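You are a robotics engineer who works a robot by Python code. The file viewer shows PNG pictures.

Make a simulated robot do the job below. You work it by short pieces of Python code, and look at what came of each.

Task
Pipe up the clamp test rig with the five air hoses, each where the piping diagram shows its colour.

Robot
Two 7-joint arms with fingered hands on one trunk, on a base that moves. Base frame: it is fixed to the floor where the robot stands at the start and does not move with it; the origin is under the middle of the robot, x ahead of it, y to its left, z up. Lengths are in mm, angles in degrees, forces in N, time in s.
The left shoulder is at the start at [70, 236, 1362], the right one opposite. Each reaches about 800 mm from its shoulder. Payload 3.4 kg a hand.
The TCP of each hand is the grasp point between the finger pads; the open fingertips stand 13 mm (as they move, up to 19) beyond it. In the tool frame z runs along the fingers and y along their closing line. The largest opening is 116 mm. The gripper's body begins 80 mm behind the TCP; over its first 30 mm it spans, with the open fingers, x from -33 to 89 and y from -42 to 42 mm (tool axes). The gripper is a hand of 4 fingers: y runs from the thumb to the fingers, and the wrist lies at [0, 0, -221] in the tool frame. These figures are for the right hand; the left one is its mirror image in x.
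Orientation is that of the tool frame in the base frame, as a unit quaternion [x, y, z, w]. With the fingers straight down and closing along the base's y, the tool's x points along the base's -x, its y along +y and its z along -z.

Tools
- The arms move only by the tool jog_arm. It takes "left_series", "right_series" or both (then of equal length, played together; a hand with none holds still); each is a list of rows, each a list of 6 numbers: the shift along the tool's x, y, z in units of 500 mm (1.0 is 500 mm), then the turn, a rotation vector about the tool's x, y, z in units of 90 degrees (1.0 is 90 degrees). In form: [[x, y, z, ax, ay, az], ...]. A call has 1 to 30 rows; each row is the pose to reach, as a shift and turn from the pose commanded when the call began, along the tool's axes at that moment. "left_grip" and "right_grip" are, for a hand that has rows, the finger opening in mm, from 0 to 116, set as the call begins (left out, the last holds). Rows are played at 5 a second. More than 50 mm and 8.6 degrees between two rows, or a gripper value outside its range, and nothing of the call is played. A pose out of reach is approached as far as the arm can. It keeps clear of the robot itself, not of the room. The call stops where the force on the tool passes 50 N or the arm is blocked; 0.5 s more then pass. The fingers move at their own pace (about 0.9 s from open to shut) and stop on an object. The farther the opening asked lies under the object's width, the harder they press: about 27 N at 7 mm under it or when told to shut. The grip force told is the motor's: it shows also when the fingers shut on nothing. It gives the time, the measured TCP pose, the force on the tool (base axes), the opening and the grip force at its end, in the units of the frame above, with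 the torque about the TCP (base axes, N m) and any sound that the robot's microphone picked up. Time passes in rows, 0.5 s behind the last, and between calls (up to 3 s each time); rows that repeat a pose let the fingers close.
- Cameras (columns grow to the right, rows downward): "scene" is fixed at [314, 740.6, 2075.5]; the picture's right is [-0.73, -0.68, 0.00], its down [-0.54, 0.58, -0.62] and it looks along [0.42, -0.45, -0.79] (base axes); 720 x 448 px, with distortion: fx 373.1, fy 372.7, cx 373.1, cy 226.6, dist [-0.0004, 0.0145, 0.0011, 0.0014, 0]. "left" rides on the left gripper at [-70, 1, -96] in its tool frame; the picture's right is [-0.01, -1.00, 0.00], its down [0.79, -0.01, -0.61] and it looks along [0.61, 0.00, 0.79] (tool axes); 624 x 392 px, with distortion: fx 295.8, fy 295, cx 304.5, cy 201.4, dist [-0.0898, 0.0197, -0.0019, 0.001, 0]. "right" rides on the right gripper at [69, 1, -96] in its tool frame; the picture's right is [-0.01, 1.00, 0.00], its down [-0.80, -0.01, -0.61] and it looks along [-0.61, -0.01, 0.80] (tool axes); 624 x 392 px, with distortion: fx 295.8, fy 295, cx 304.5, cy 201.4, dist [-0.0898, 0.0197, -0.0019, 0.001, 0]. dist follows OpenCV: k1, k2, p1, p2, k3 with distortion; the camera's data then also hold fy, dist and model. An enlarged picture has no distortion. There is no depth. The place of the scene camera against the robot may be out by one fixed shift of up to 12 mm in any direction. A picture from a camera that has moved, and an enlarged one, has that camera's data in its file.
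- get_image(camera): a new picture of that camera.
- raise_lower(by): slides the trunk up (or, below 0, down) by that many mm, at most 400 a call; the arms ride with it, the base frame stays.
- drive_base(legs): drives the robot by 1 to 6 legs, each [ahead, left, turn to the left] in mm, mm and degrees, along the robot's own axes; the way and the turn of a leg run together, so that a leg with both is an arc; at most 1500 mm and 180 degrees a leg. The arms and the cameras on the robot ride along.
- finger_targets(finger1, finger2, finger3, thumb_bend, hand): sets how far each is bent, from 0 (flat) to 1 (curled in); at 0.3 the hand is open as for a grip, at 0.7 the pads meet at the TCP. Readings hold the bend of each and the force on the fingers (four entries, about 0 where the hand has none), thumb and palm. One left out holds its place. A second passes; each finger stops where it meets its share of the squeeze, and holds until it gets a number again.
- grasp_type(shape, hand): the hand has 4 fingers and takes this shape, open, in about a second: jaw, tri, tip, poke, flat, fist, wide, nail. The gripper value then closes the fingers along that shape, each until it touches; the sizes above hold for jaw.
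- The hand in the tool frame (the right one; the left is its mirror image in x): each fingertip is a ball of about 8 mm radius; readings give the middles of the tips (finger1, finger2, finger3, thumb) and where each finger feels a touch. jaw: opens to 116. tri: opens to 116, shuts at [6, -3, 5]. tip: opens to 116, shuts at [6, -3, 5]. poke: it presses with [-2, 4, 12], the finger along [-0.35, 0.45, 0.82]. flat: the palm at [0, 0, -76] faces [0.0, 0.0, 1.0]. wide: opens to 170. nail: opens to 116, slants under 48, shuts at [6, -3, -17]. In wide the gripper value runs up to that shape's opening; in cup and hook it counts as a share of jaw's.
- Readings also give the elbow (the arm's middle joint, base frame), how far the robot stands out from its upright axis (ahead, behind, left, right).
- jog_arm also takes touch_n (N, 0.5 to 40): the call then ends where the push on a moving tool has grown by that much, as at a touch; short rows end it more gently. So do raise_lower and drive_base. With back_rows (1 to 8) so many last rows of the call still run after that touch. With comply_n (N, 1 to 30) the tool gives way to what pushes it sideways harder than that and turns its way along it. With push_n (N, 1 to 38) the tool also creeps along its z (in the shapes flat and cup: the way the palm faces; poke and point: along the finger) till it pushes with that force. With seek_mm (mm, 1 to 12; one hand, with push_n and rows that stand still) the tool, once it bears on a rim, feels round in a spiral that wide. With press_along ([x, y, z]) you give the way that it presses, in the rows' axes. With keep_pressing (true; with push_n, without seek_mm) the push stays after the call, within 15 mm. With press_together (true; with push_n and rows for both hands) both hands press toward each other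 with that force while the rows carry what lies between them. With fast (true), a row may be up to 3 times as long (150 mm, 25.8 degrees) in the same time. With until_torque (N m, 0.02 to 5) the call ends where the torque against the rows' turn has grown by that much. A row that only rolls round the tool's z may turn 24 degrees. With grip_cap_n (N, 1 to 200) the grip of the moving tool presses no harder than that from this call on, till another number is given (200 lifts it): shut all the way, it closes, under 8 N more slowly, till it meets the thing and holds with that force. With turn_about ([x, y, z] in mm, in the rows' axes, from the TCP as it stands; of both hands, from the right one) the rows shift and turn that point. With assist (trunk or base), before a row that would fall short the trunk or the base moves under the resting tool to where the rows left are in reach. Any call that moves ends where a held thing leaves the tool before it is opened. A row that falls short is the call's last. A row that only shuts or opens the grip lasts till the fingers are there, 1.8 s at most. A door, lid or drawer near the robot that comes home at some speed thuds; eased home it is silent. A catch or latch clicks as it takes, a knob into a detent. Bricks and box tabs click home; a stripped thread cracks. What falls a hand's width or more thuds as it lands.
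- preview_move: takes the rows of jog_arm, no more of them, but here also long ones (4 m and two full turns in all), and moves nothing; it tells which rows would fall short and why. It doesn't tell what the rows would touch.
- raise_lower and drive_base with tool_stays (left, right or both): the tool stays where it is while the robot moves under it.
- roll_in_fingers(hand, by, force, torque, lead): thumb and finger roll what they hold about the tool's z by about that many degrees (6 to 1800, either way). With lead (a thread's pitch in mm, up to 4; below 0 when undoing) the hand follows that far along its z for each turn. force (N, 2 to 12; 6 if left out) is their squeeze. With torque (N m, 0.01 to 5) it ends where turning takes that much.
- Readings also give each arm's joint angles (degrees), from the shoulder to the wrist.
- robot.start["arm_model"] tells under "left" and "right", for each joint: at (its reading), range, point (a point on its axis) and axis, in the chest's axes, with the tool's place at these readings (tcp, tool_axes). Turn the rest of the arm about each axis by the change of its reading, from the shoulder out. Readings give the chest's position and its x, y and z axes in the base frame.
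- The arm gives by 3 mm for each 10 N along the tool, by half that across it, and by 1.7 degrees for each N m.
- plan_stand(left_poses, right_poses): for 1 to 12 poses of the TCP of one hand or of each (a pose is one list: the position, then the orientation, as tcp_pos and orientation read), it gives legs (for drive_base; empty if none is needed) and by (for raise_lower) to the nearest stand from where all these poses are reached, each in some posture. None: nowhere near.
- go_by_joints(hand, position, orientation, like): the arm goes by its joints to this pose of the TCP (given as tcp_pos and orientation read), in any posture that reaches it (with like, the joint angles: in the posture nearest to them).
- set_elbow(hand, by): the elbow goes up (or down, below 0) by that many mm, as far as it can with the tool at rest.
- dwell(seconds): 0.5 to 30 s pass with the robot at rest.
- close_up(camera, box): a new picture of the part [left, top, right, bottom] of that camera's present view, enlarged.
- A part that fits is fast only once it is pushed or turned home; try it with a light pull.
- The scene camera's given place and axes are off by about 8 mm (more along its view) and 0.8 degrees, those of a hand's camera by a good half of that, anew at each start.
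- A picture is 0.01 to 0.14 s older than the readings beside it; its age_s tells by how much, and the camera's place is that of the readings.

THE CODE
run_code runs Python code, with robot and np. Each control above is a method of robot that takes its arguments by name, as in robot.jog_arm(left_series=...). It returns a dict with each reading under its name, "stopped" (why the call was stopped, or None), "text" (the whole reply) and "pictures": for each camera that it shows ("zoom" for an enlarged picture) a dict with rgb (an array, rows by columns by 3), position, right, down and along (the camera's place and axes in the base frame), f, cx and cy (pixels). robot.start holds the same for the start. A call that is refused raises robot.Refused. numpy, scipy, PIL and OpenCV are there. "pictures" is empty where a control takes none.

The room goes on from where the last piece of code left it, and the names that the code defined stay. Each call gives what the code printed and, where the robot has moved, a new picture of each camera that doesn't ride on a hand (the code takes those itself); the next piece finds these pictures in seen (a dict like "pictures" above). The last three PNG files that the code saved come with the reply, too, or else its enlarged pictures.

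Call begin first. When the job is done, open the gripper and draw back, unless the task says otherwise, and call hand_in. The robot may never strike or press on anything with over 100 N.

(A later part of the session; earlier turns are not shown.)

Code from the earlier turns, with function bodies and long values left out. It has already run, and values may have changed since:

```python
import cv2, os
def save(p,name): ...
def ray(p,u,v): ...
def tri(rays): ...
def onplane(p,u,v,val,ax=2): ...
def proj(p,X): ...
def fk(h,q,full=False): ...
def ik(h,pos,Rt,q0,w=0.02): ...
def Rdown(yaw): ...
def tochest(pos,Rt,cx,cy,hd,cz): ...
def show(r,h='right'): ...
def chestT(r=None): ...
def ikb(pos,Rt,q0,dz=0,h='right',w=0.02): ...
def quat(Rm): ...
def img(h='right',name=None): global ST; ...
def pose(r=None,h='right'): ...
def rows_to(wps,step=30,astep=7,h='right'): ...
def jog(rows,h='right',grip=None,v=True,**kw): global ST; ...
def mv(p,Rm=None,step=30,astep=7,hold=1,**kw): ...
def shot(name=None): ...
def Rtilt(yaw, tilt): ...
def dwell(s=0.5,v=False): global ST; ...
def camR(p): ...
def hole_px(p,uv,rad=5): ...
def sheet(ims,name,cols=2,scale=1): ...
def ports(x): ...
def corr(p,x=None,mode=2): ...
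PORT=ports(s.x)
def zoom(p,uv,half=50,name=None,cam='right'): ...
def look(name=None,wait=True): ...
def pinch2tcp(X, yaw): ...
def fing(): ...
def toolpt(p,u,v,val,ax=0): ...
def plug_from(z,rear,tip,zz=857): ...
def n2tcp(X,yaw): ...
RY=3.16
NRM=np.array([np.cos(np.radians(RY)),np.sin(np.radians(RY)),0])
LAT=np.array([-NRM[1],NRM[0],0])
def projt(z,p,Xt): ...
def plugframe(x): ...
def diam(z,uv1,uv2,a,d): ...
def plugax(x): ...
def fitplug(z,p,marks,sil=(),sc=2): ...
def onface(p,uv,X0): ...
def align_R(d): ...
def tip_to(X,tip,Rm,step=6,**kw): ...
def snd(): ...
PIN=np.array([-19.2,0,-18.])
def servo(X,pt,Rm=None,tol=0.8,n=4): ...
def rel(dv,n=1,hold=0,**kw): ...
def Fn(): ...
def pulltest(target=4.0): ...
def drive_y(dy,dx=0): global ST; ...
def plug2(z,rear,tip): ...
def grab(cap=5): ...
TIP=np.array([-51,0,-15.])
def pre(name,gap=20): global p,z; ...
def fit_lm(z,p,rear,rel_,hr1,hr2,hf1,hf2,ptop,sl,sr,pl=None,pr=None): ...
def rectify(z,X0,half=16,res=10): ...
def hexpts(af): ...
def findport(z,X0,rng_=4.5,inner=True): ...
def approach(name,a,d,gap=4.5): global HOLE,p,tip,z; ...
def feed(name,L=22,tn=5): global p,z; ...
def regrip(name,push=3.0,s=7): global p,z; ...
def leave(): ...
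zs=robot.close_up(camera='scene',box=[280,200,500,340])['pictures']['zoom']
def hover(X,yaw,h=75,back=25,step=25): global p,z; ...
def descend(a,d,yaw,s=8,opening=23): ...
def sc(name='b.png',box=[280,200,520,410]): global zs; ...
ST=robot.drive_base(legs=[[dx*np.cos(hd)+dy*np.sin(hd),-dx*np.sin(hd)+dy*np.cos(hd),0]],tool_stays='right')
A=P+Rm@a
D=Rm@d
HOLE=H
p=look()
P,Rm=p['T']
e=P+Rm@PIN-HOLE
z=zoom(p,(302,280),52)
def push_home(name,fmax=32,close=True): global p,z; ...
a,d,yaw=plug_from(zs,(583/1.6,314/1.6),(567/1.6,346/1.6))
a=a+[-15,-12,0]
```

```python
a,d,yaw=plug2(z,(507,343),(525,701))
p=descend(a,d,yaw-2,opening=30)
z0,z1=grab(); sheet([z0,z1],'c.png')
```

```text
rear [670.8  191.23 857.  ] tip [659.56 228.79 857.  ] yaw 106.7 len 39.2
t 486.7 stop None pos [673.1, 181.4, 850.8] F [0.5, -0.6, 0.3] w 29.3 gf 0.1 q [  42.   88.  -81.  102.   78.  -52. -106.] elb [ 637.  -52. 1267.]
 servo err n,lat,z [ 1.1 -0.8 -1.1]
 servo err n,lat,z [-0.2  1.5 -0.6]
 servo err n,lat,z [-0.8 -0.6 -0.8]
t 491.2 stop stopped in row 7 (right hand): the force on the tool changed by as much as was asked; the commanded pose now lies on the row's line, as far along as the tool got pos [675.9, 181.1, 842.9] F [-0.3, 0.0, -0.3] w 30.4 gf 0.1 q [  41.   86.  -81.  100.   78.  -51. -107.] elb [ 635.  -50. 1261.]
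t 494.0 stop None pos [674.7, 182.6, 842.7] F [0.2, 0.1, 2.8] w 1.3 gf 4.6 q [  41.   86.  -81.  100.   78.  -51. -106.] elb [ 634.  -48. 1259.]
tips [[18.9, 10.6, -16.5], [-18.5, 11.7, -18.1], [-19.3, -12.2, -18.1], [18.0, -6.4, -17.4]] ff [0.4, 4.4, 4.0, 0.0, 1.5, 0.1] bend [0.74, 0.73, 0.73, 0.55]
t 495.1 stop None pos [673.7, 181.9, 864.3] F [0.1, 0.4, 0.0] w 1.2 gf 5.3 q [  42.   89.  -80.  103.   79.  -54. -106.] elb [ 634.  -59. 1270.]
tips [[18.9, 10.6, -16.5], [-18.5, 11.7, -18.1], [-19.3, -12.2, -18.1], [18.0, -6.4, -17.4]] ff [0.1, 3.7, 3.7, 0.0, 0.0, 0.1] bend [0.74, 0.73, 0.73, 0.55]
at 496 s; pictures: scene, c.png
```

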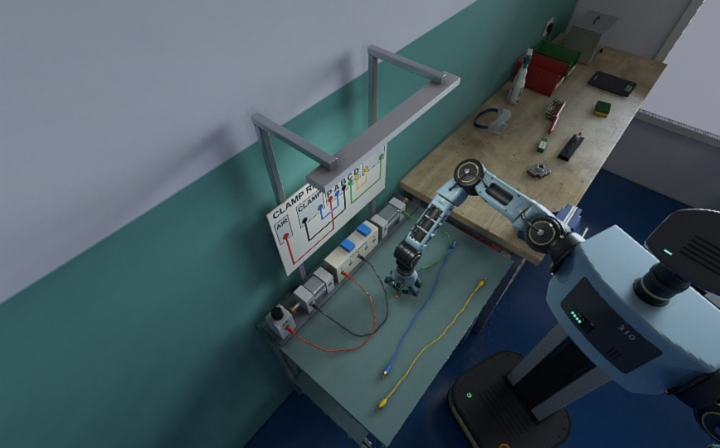

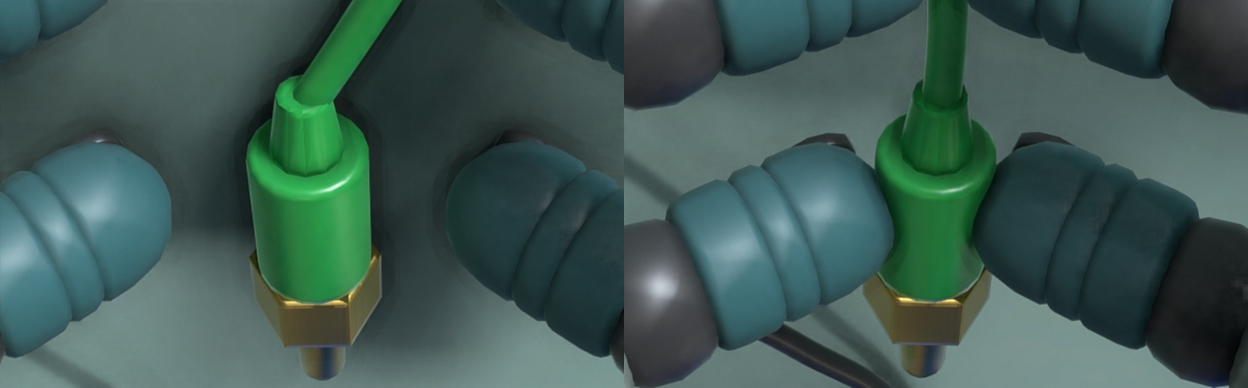

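```python
mv([685,170,905],Rdown(70),step=16,astep=7)
mv([735,157,902],Rdown(RY),step=16,astep=7)
mv(PORT['C']-NRM*40-Rdown(RY)@TIP,Rdown(RY),step=16)
pre('C')
```

```text
t 500.2 stop None pos [685.2, 169.8, 906.5] F [-0.2, 0.5, -0.1] w 1.2 gf 4.7 q [ 43.  96. -77. 107.  84. -57. -76.] elb [ 630.  -80. 1298.]
t 502.8 stop None pos [735.7, 156.8, 901.4] F [-0.4, 0.3, -0.2] w 1.1 gf 5.1 q [ 41.  95. -75.  97.  90. -56. -20.] elb [ 631.  -74. 1293.]
t 504.0 stop None pos [776.3, 157.4, 896.0] F [-0.5, -0.6, 0.3] w 1.1 gf 5.3 q [ 42.  91. -74.  85.  94. -58. -30.] elb [ 635.  -62. 1281.]
t 505.1 stop None pos [796.2, 157.7, 898.2] F [-0.5, -0.6, -0.2] w 1.1 gf 5.1 q [ 42.  89. -73.  80.  95. -59. -34.] elb [ 635.  -53. 1270.]
tips [[18.0, 9.3, -17.0], [-18.5, 11.7, -18.1], [-19.3, -12.2, -18.1], [18.0, -6.4, -17.4]] ff [0.0, 3.4, 3.6, 0.0, 0.0, 0.1] bend [0.74, 0.73, 0.73, 0.55]
port px [[608.34 656.34]] [[642.7 685.7]]
at 506 s; pictures: scene, a.png, b.png
```

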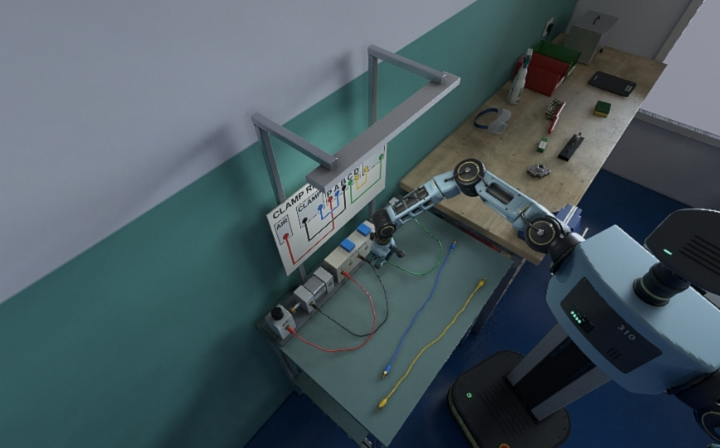

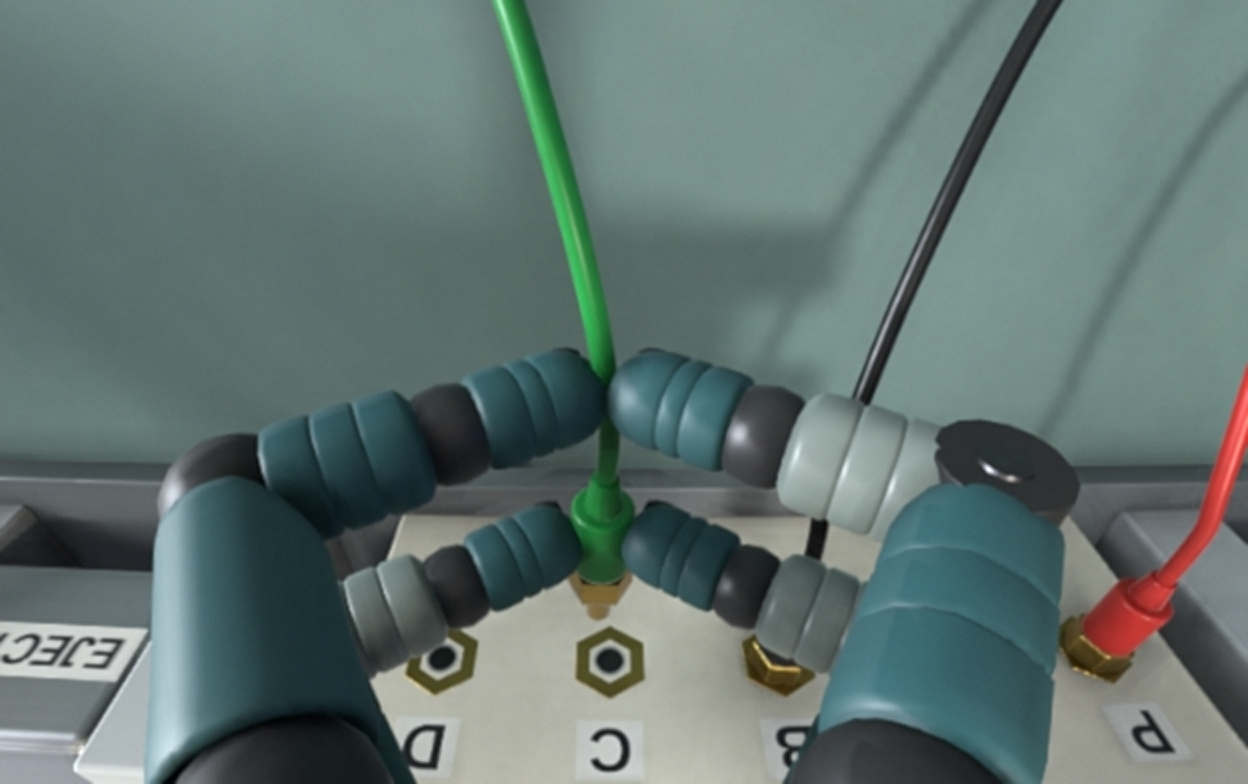

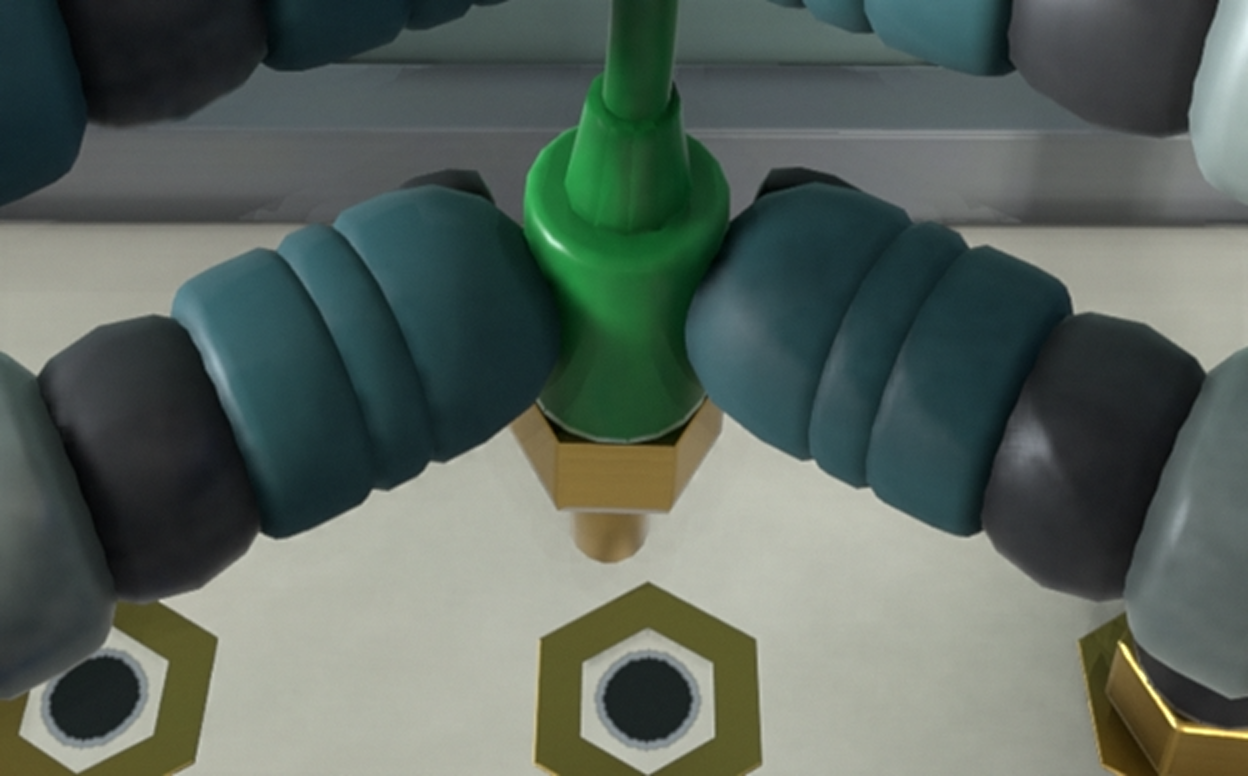

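```python
show(ST); fing()
a,d=fit_lm(z,p,(628,186),(637,96),(557,442),(676,445),(557,508),(670,511),(609,562),(525,208),(730,208),(573,516),(649,516))
approach('C',a,d); os.replace('a.png','b.png')
dep=feed('C',tn=4)
```

```text
t 505.6 stop None pos [796.1, 157.7, 898.3] F [-0.4, 0.5, 0.0] w 1.1 gf 5.1 q [ 42.  89. -73.  80.  95. -59. -34.] elb [ 635.  -53. 1270.]
tips [[18.0, 9.3, -17.0], [-18.5, 11.7, -18.1], [-19.3, -12.2, -18.1], [18.0, -6.4, -17.4]] ff [0.0, 3.5, 3.5, 0.0, 0.1, 0.0] bend [0.74, 0.73, 0.73, 0.55]
rear [-12.33  -0.29 -13.11] dir [-1.   -0.04  0.03] yaw 2.6 pitch up -1.8 roll -1 tip [-52.27  -2.09 -11.82] res [ 0.2  0.  -1.2  0.6  1.4 -0.7 -1.  -0.4  0.9 -0.3 -0.9 -0.1  0.   0.4 -0.2 -0.6 -1.9 -1.8 -0.   1. ]
port off (np.float64(0.0), np.float64(1.1)) err n,lat,z [4.9 1.9 2. ]
port off (np.float64(0.5), np.float64(0.0)) err n,lat,z [ 5.4 -0.  -0.3]
t 516.0 stop stopped in row 16 (right hand): the force on the tool changed by as much as was asked; the commanded pose now lies on the row's line, as far along as the tool got pos [821.5, 159.7, 899.7] F [-1.0, -0.8, 0.9] w 0.8 gf 5.4 q [ 43.  86. -72.  73.  94. -60. -39.] elb [ 639.  -49. 1268.]
tips [[18.0, 9.3, -17.0], [-19.4, 9.8, -18.6], [-19.1, -10.9, -18.2], [18.0, -6.4, -17.4]] ff [0.1, 2.7, 2.5, 0.0, 0.0, 0.0] bend [0.74, 0.73, 0.74, 0.55]
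depth 5.6 err lat,z [-0.4 -1.2] F [-0.95, -0.45, 0.3]
at 516 s; pictures: scene, b.png, a.png
```

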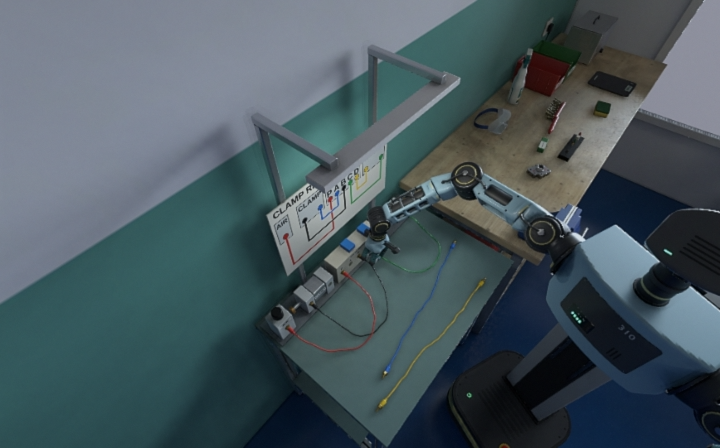

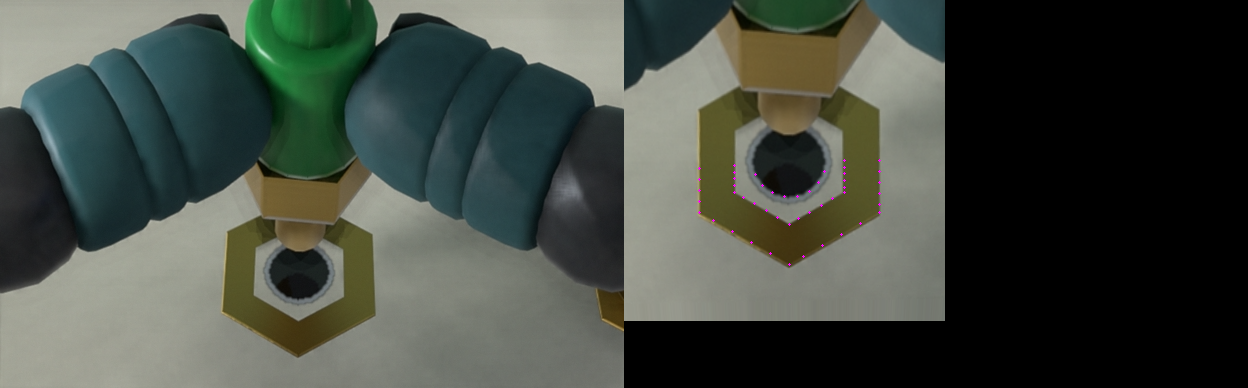

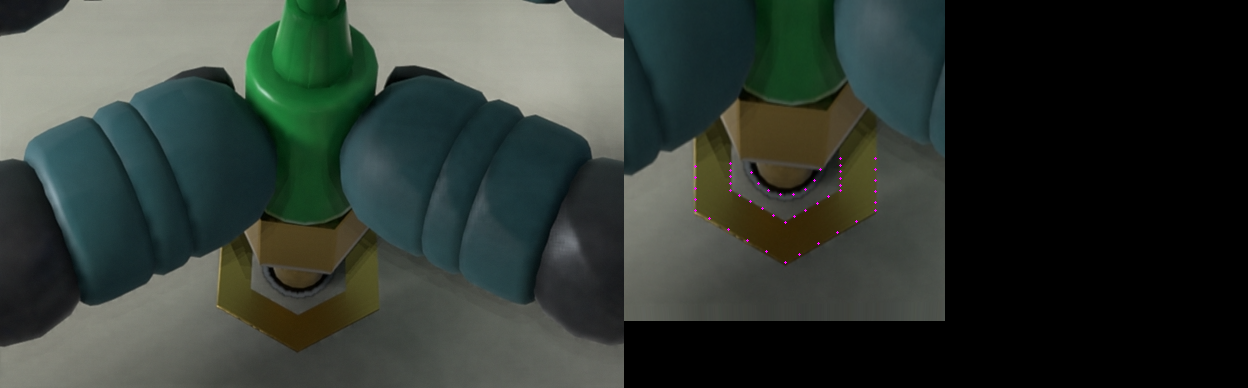

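```python
rel(NRM*2.5,3,hold=2); print('Fn',round(Fn(),1)); fing()
jog([[0]*6]*4,grip=19)
p=look('a.png'); z=zoom(p,(302,272),52); sheet([z],'b.png',1,2)
```

```text
t 517.5 stop None pos [825.4, 160.5, 899.2] F [-3.6, -1.6, 1.3] w 0.3 gf 4.7 q [ 43.  86. -72.  72.  94. -60. -40.] elb [ 636.  -44. 1262.]
Fn -4.2
tips [[18.0, 9.3, -17.0], [-18.8, 10.3, -18.8], [-18.6, -11.0, -19.2], [18.0, -6.4, -17.4]] ff [0.0, 2.0, 1.8, 0.1, 0.0, 0.0] bend [0.74, 0.74, 0.74, 0.55]
t 520.0 stop None pos [825.9, 160.3, 899.2] F [0.4, 0.7, -0.1] w 18.6 gf 0.1 q [ 43.  86. -72.  72.  94. -60. -40.] elb [ 638.  -48. 1262.]
at 520 s; pictures: scene, a.png, b.png
```

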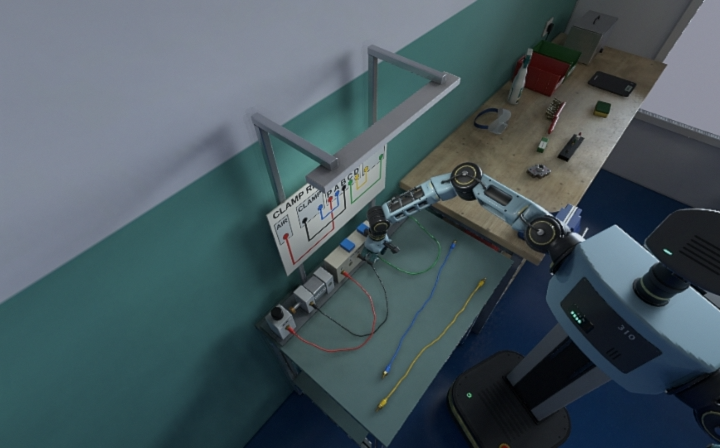

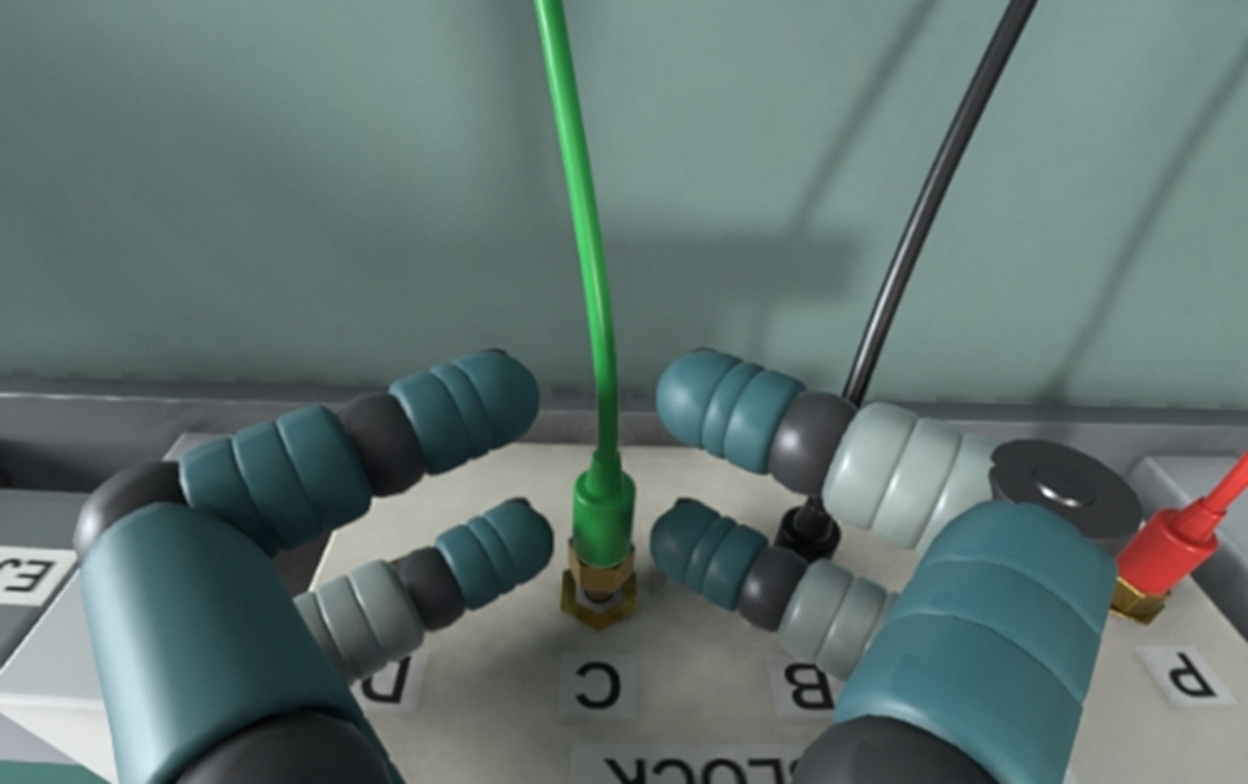

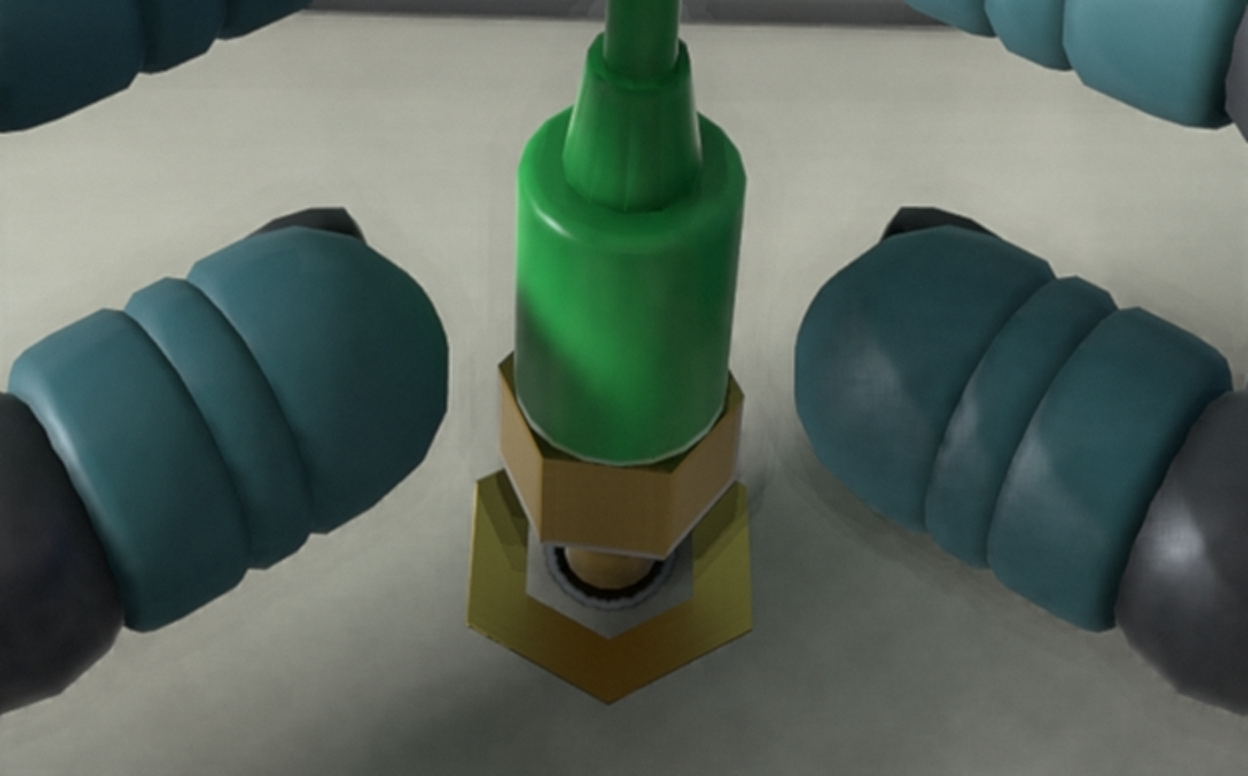

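```python
def seat_tips(marks,sil,up=0.6):
    global p,z,HOLE,A,D
    a,d=fitplug(z,p,marks,sil)
    H,im,off=findport(z,HOLE,inner=True); HOLE=H
    P,Rm=p['T']; A=P+Rm@a; D=Rm@d
    for s_ in (7,40):
        e=A+s_*D-H; print(s_,np.round([e@NRM,e@LAT,e[2]],1))
    X=A+7*D+[0,0,up]
    tip_to(X,PIN,Rtilt(RY,3),step=1.5,touch_n=2.5); fing()
    if not ST['stopped']: p=servo(X,PIN,tol=1.0,n=3)
    else: p=look()
    print(ST['right_mean force'],ST['right_finger forces'])
    z=zoom(p,(302,280),52); sheet([z,p],'a.png')
seat_tips([((0,0,0),(632,165)),((-8,0,0),(640,58)),((18,-3.7,6.5),(543,459)),((18,3.7,6.5),(672,472)),((26,-3.7,6.5),(541,541)),((26,3.7,6.5),(665,556)),((18,-7.45,0),(499,366)),((18,7.45,0),(744,394))],[(6.5,(518,185)),(6.5,(746,185))])
```

```text
rear [-9.86 -0.06 -9.89] dir [-1.   -0.05 -0.03] yaw 2.9 pitch up 1.6 roll -6 tip [-49.79  -2.06 -11.03] res [ 0.3  0.1 -0.3 -0.1  0.8 -0.5 -0.6  0.1  0.6  0.5 -0.5  0.3  0.4 -0.2 -0.7 -0.3 -0.8 -0.8 -0.2  2. ]
7 [-26.3   0.4  -2.7]
40 [ 6.6  0.  -0.6]
t 522.4 stop None pos [822.5, 160.0, 891.3] F [-0.3, 0.0, 0.4] w 18.6 gf 0.0 q [ 42.  86. -72.  73.  93. -58. -36.] elb [ 634.  -47. 1262.]
tips [[19.3, 18.3, -16.7], [-19.1, 18.3, -16.7], [-18.7, -18.1, -17.8], [18.5, -17.3, -16.9]] ff [0.0, 0.4, 0.0, 0.1, 0.0, 0.0] bend [0.69, 0.69, 0.69, 0.48]
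 servo err n,lat,z [ 1.1  0.3 -0. ]
 servo err n,lat,z [-0.7  0.1 -0.5]
[-0.25, -0.71, 0.5] [0.0, 0.9, 0.0, 0.0, 0.1, 0.1]
at 524 s; pictures: scene, a.png
```

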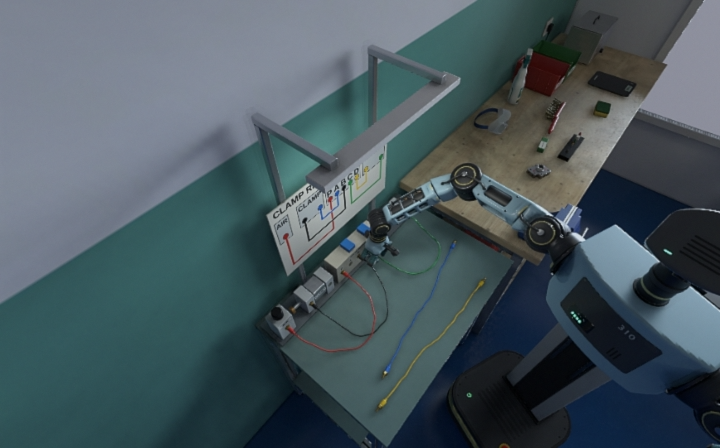

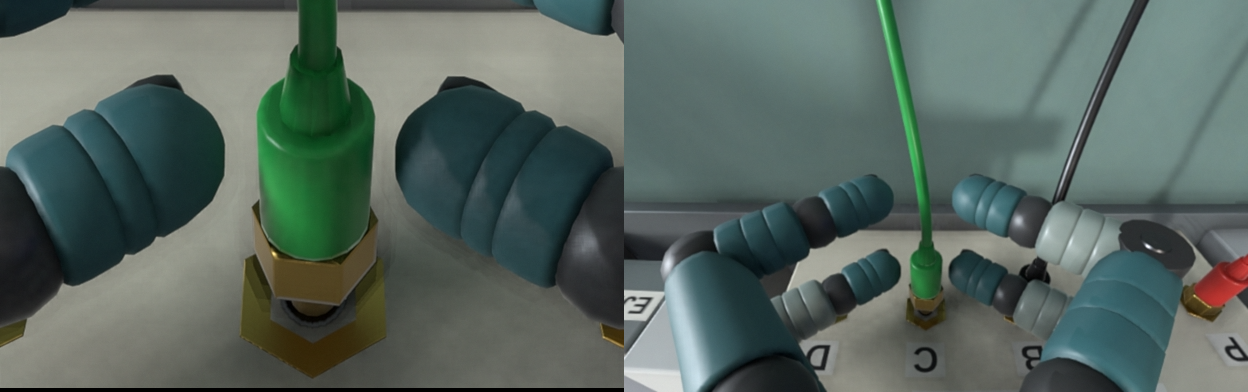

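```python
def close_align():
    global p
    jog([[0]*6]*6,grip=0,grip_cap_n=200); fing()
    p=look(); P,Rm=p['T']; e=HOLE-(P+Rm@PIN); c=np.clip([e@LAT,e[2]],-3,3); print('to axis',c)
    rel(c[0]*LAT+[0,0,c[1]],2,hold=2); print(ST['right_mean force'],ST['right_finger forces'])
close_align()
def push_home(name,fmax=32,close=True,opening=19):
    global p,z
    if close: jog([[0]*6]*6,grip=0,grip_cap_n=200); fing()
    p=look(wait=False); ims=[zoom(p,(302,280),45)]
    snapped=False
    for i in range(16):
        F=np.array(ST.get('right_mean force',ST['right_wrist_force']))
        side=np.clip(0.15*((F@LAT)*LAT+[0,0,F[2]]),-0.6,0.6)
        rel(NRM*2+side,2,hold=2,v=False); h=ST.get('heard')
        print(i,ST['right_tcp_pos'],ST['right_mean force'],ST['right_finger forces'][1:3],h or '',ST['stopped'] or '')
        if h and 'snap' in str(h): snapped=True
        if (snapped and -Fn()>19) or -Fn()>fmax or ST['stopped'] or min(ST['right_finger forces'][1:3])<8: break
    p=look(wait=False); ims.append(zoom(p,(302,280),45))
    if snapped:
        pulltest(3.5); p=look(wait=False); ims.append(zoom(p,(302,280),45))
        rel(NRM*1.5,1,hold=1,v=False); jog([[0]*6]*4,grip=opening); print(ST['right_finger forces'])
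        p=look(wait=False); ims.append(zoom(p,(302,280),45))
    sheet(ims,'a.png'); return snapped
if push_home('C',close=False): leave(); p=look('c.png'); sc()
```

```text
t 526.0 stop None pos [823.3, 159.6, 891.5] F [0.2, 0.1, 0.1] w 0.5 gf 26.3 q [ 42.  85. -72.  73.  93. -59. -36.] elb [ 637.  -42. 1261.]
tips [[18.8, 6.7, -19.3], [-19.1, 11.0, -18.7], [-19.1, -9.4, -17.8], [18.8, -5.3, -18.8]] ff [0.0, 24.7, 24.5, 0.1, 0.0, 0.1] bend [0.77, 0.73, 0.74, 0.55]
to axis [0.01 2.03]
t 527.4 stop None pos [823.6, 160.1, 892.0] F [-0.9, 0.1, -1.5] w 0.5 gf 26.8 q [ 42.  85. -72.  73.  93. -59. -36.] elb [ 637.  -42. 1261.]
[-1.29, 0.56, -0.89] [0.1, 24.7, 24.4, 0.0, 0.1, 0.1]
0 [824.8, 159.9, 890.4] [-3.27, -0.23, -0.72] [24.7, 24.4]  
1 [827.4, 159.9, 892.4] [-4.45, -0.21, -0.54] [24.8, 24.6]  
2 [827.9, 160.1, 892.3] [-5.79, -0.93, -0.43] [24.4, 24.9]  
3 [828.6, 160.0, 892.6] [-9.53, -0.42, -0.78] [24.8, 24.6]  
4 [829.2, 159.5, 892.3] [-11.86, -0.83, -0.87] [24.6, 24.9]  
5 [832.5, 161.5, 891.8] [-10.05, -0.5, -1.38] [24.6, 24.8] snap 
6 [834.5, 160.0, 891.1] [-10.99, -0.59, 0.22] [24.4, 24.9]  
7 [834.9, 160.1, 891.1] [-15.8, -1.69, -0.09] [24.3, 25.5]  
8 [833.4, 159.5, 892.5] [-19.73, -1.62, 0.15] [24.4, 25.5]  
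pull 5.1 at [832. 161. 892.]
t 540.7 stop None pos [831.8, 161.3, 892.3] F [0.4, 0.5, -0.1] w 19.9 gf 0.1 q [ 42.  84. -71.  70.  93. -59. -38.] elb [ 638.  -39. 1258.]
[0.1, 1.0, 0.0, 0.1, 0.1, 0.1]
t 543.0 stop None pos [801.3, 159.2, 973.8] F [-1.2, -0.2, 0.7] w 19.4 gf 0.1 q [ 45.  97. -67.  88.  93. -67. -30.] elb [ 629.  -79. 1301.]
at 543 s; pictures: scene, a.png, c.png, b.png
```

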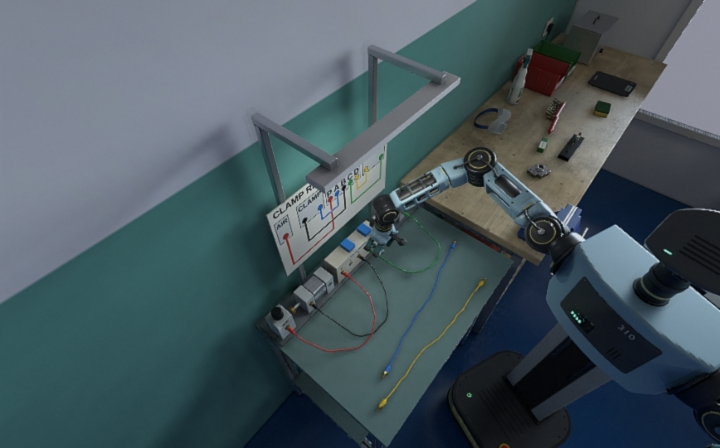

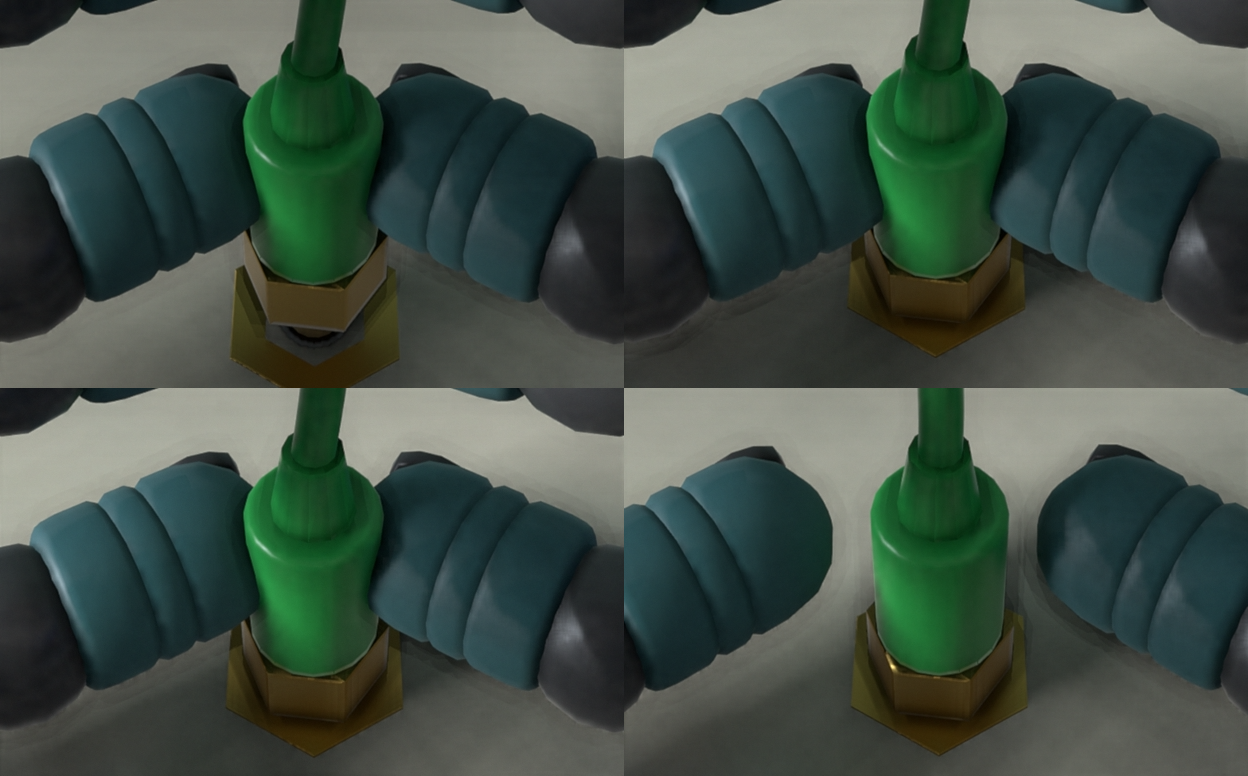

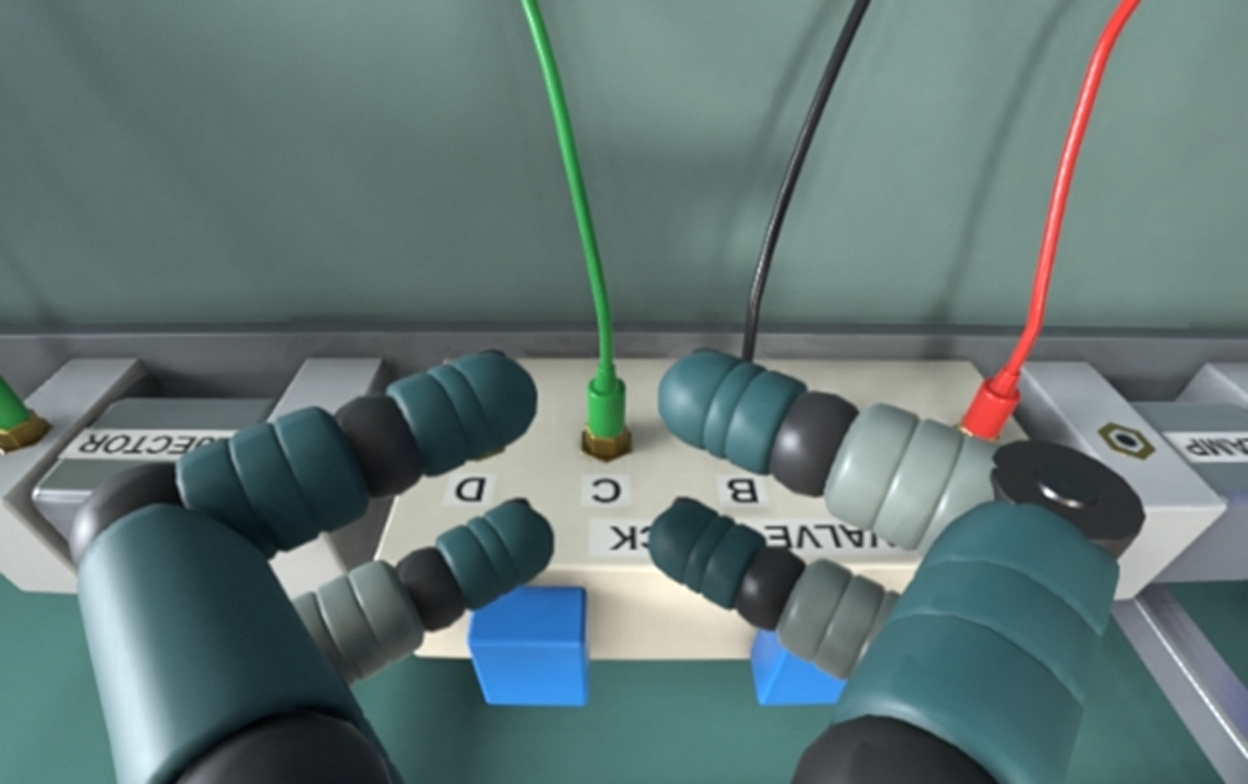

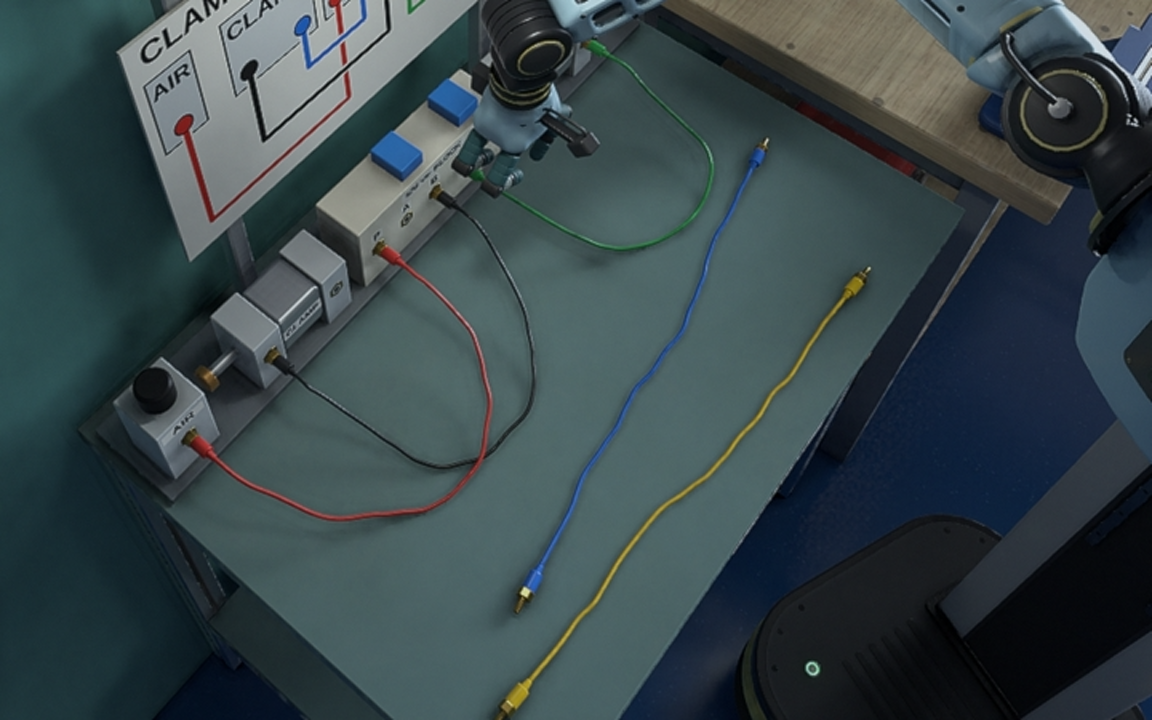

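```python
def scene_plug(rear,tip):
    a,d,yaw=plug_from(zs,(rear[0]/1.6,rear[1]/1.6),(tip[0]/1.6,tip[1]/1.6)); return a+[-10,-10,0],d,yaw
a,d,yaw=scene_plug((537,574),(517,612))
mv([700,170,1000],Rdown(45),step=30)
drive_y(160,3)
W=[([580,380,985],Rdown(85))]
mv(*W[0],step=30)
hover(a+8*d,yaw,h=80,back=15)
```

```text
rear [536.23 427.61 857.  ] tip [527.13 465.72 857.  ] yaw 103.4 len 39.2
t 545.1 stop None pos [700.2, 168.8, 1001.0] F [-0.8, 0.1, -0.9] w 19.4 gf 0.0 q [ 45. 105. -65. 112.  93. -68. -56.] elb [ 617. -105. 1333.]
t 547.5 stop None pos [704.1, 331.0, 1000.2] F [-0.5, -0.3, -0.3] w 19.4 gf 0.0 q [ 45. 105. -65. 112.  93. -68. -56.] elb [ 620.   61. 1330.]
[127.0, 184.4, 70.3]
t 549.3 stop None pos [580.6, 379.1, 984.2] F [-0.4, 0.6, 0.4] w 19.4 gf 0.1 q [ 43.  94. -61. 128.  80. -74. -68.] elb [ 638.   92. 1297.]
t 550.7 stop None pos [531.9, 394.2, 931.7] F [0.2, 0.2, -0.2] w 19.4 gf 0.0 q [ 38.  83. -65. 128.  68. -73. -76.] elb [ 642.  125. 1252.]
at 551 s; pictures: scene, a.png, b.png
```

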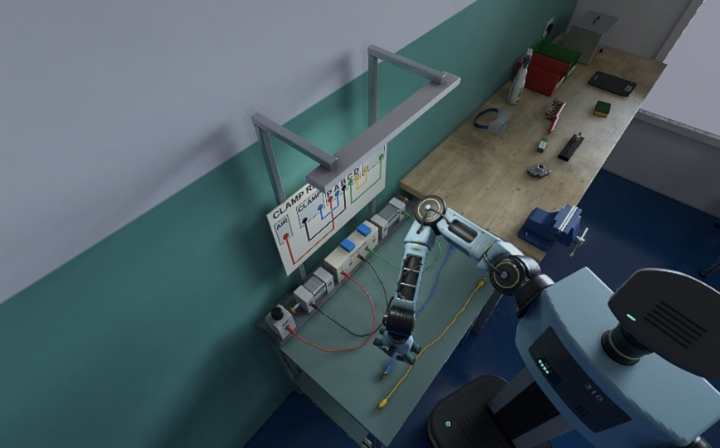

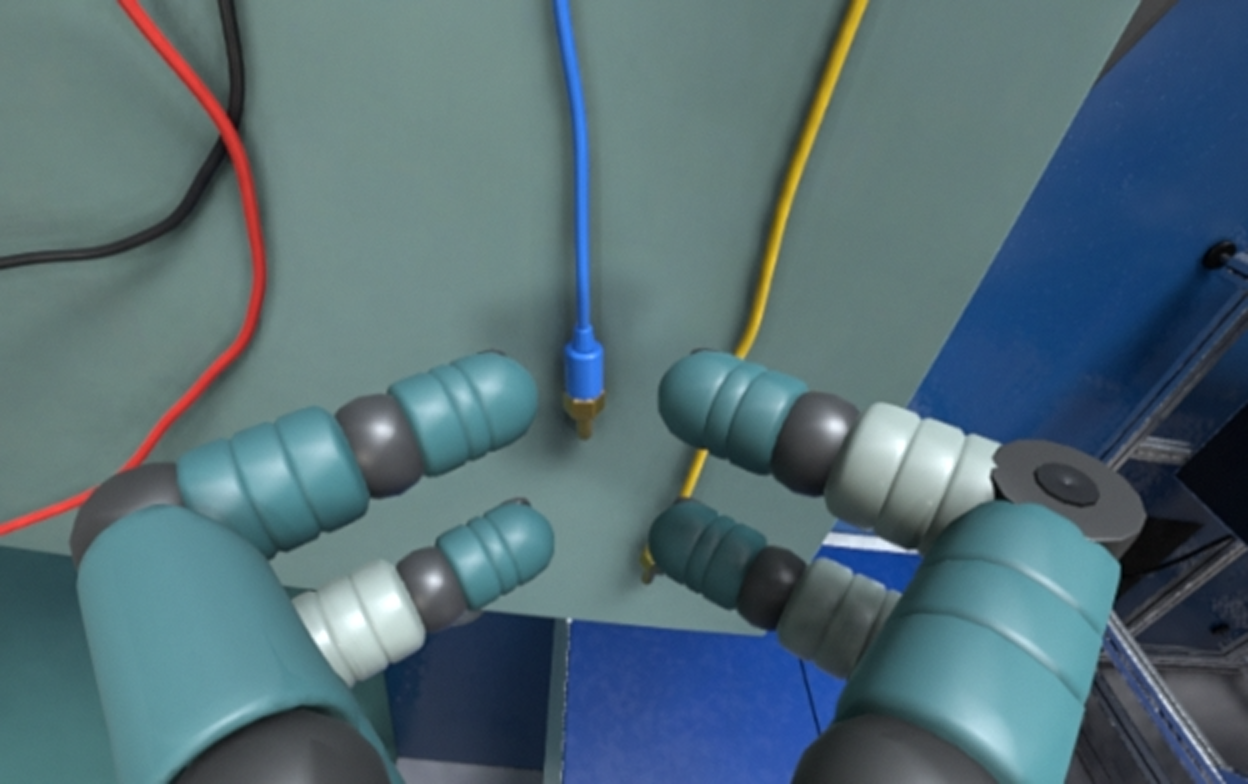

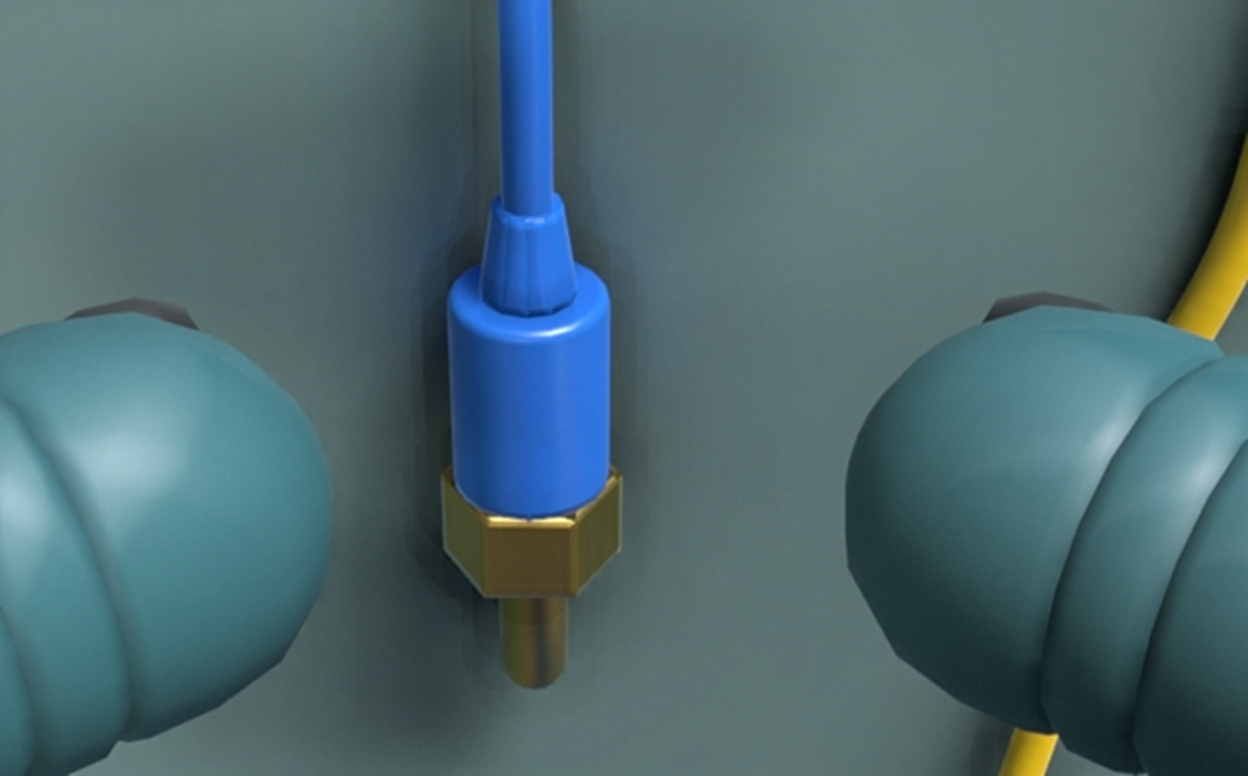

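```python
a,d,yaw=plug2(z,(528,291),(534,668))
p=descend(a,d,yaw)
z0,z1=grab(); sheet([z0,z1],'c.png')
assert min(ST['right_finger forces'][1:3])>3
mv([565,405,980],Rdown(85),step=22,astep=7)
mv([685,380,990],Rdown(42),step=22,astep=7)
mv([745,355,935],Rdown(RY),step=20,astep=7)
mv(PORT['C2']-NRM*42-Rdown(RY)@TIP,Rdown(RY),step=16)
pre('C2')
```

```text
rear [532.74 424.64 857.  ] tip [524.26 463.11 857.  ] yaw 102.4 len 39.4
t 555.4 stop None pos [533.0, 413.9, 851.2] F [1.2, 0.0, 0.1] w 23.3 gf 0.1 q [ 33.  71. -69. 114.  59. -68. -76.] elb [ 634.  154. 1199.]
 servo err n,lat,z [ 2.4  1.5 -1.4]
 servo err n,lat,z [0.  0.8 0.2]
t 559.0 stop stopped in row 7 (right hand): the force on the tool changed by as much as was asked; the commanded pose now lies on the row's line, as far along as the tool got pos [535.2, 414.5, 843.2] F [-0.4, -0.2, -0.4] w 23.3 gf 0.1 q [ 33.  70. -69. 113.  59. -67. -76.] elb [ 634.  154. 1196.]
t 561.9 stop None pos [536.7, 414.9, 841.3] F [-0.3, 0.7, 1.7] w 0.7 gf 5.2 q [ 33.  70. -69. 112.  59. -67. -77.] elb [ 632.  156. 1194.]
tips [[19.2, 8.1, -16.9], [-19.0, 12.4, -17.8], [-18.6, -11.2, -17.8], [18.4, -5.6, -17.3]] ff [0.1, 4.6, 4.5, 0.0, 0.0, 0.0] bend [0.75, 0.73, 0.73, 0.55]
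t 562.9 stop None pos [535.7, 414.9, 864.6] F [-0.6, 0.2, 0.0] w 0.6 gf 5.5 q [ 34.  72. -68. 116.  61. -69. -76.] elb [ 634.  154. 1206.]
tips [[19.2, 8.1, -16.9], [-19.0, 12.4, -17.8], [-18.6, -11.2, -17.8], [18.4, -5.6, -17.3]] ff [0.0, 4.1, 4.0, 0.1, 0.0, 0.0] bend [0.75, 0.73, 0.73, 0.55]
t 565.1 stop None pos [564.3, 405.6, 980.8] F [0.8, -0.5, -0.5] w 0.6 gf 4.9 q [ 41.  86. -57. 126.  77. -79. -64.] elb [ 639.  118. 1270.]
t 567.1 stop None pos [685.9, 380.4, 989.6] F [0.5, -0.4, -0.6] w 0.6 gf 4.6 q [ 40.  94. -56. 109.  88. -74. -46.] elb [ 638.   93. 1300.]
t 568.8 stop None pos [744.5, 355.2, 935.1] F [0.1, -0.3, -1.2] w 0.6 gf 5.3 q [ 35.  92. -61.  95.  90. -64. -20.] elb [ 638.   98. 1286.]
t 569.8 stop None pos [765.1, 353.3, 896.5] F [0.7, -0.4, -0.1] w 0.6 gf 4.8 q [ 33.  86. -62.  86.  88. -62. -24.] elb [ 644.  113. 1262.]
t 570.9 stop None pos [783.8, 355.5, 896.3] F [0.1, -0.8, -0.2] w 0.6 gf 5.2 q [ 34.  84. -60.  80.  89. -64. -29.] elb [ 640.  120. 1251.]
tips [[19.2, 8.1, -16.9], [-19.0, 12.4, -17.8], [-18.6, -11.2, -17.8], [18.4, -5.6, -17.3]] ff [0.0, 4.0, 3.8, 0.0, 0.1, 0.1] bend [0.75, 0.73, 0.73, 0.55]
port px [[605.77 663.58]] [[634.1  710.57]]
at 571 s; pictures: scene, c.png, a.png, b.png
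```

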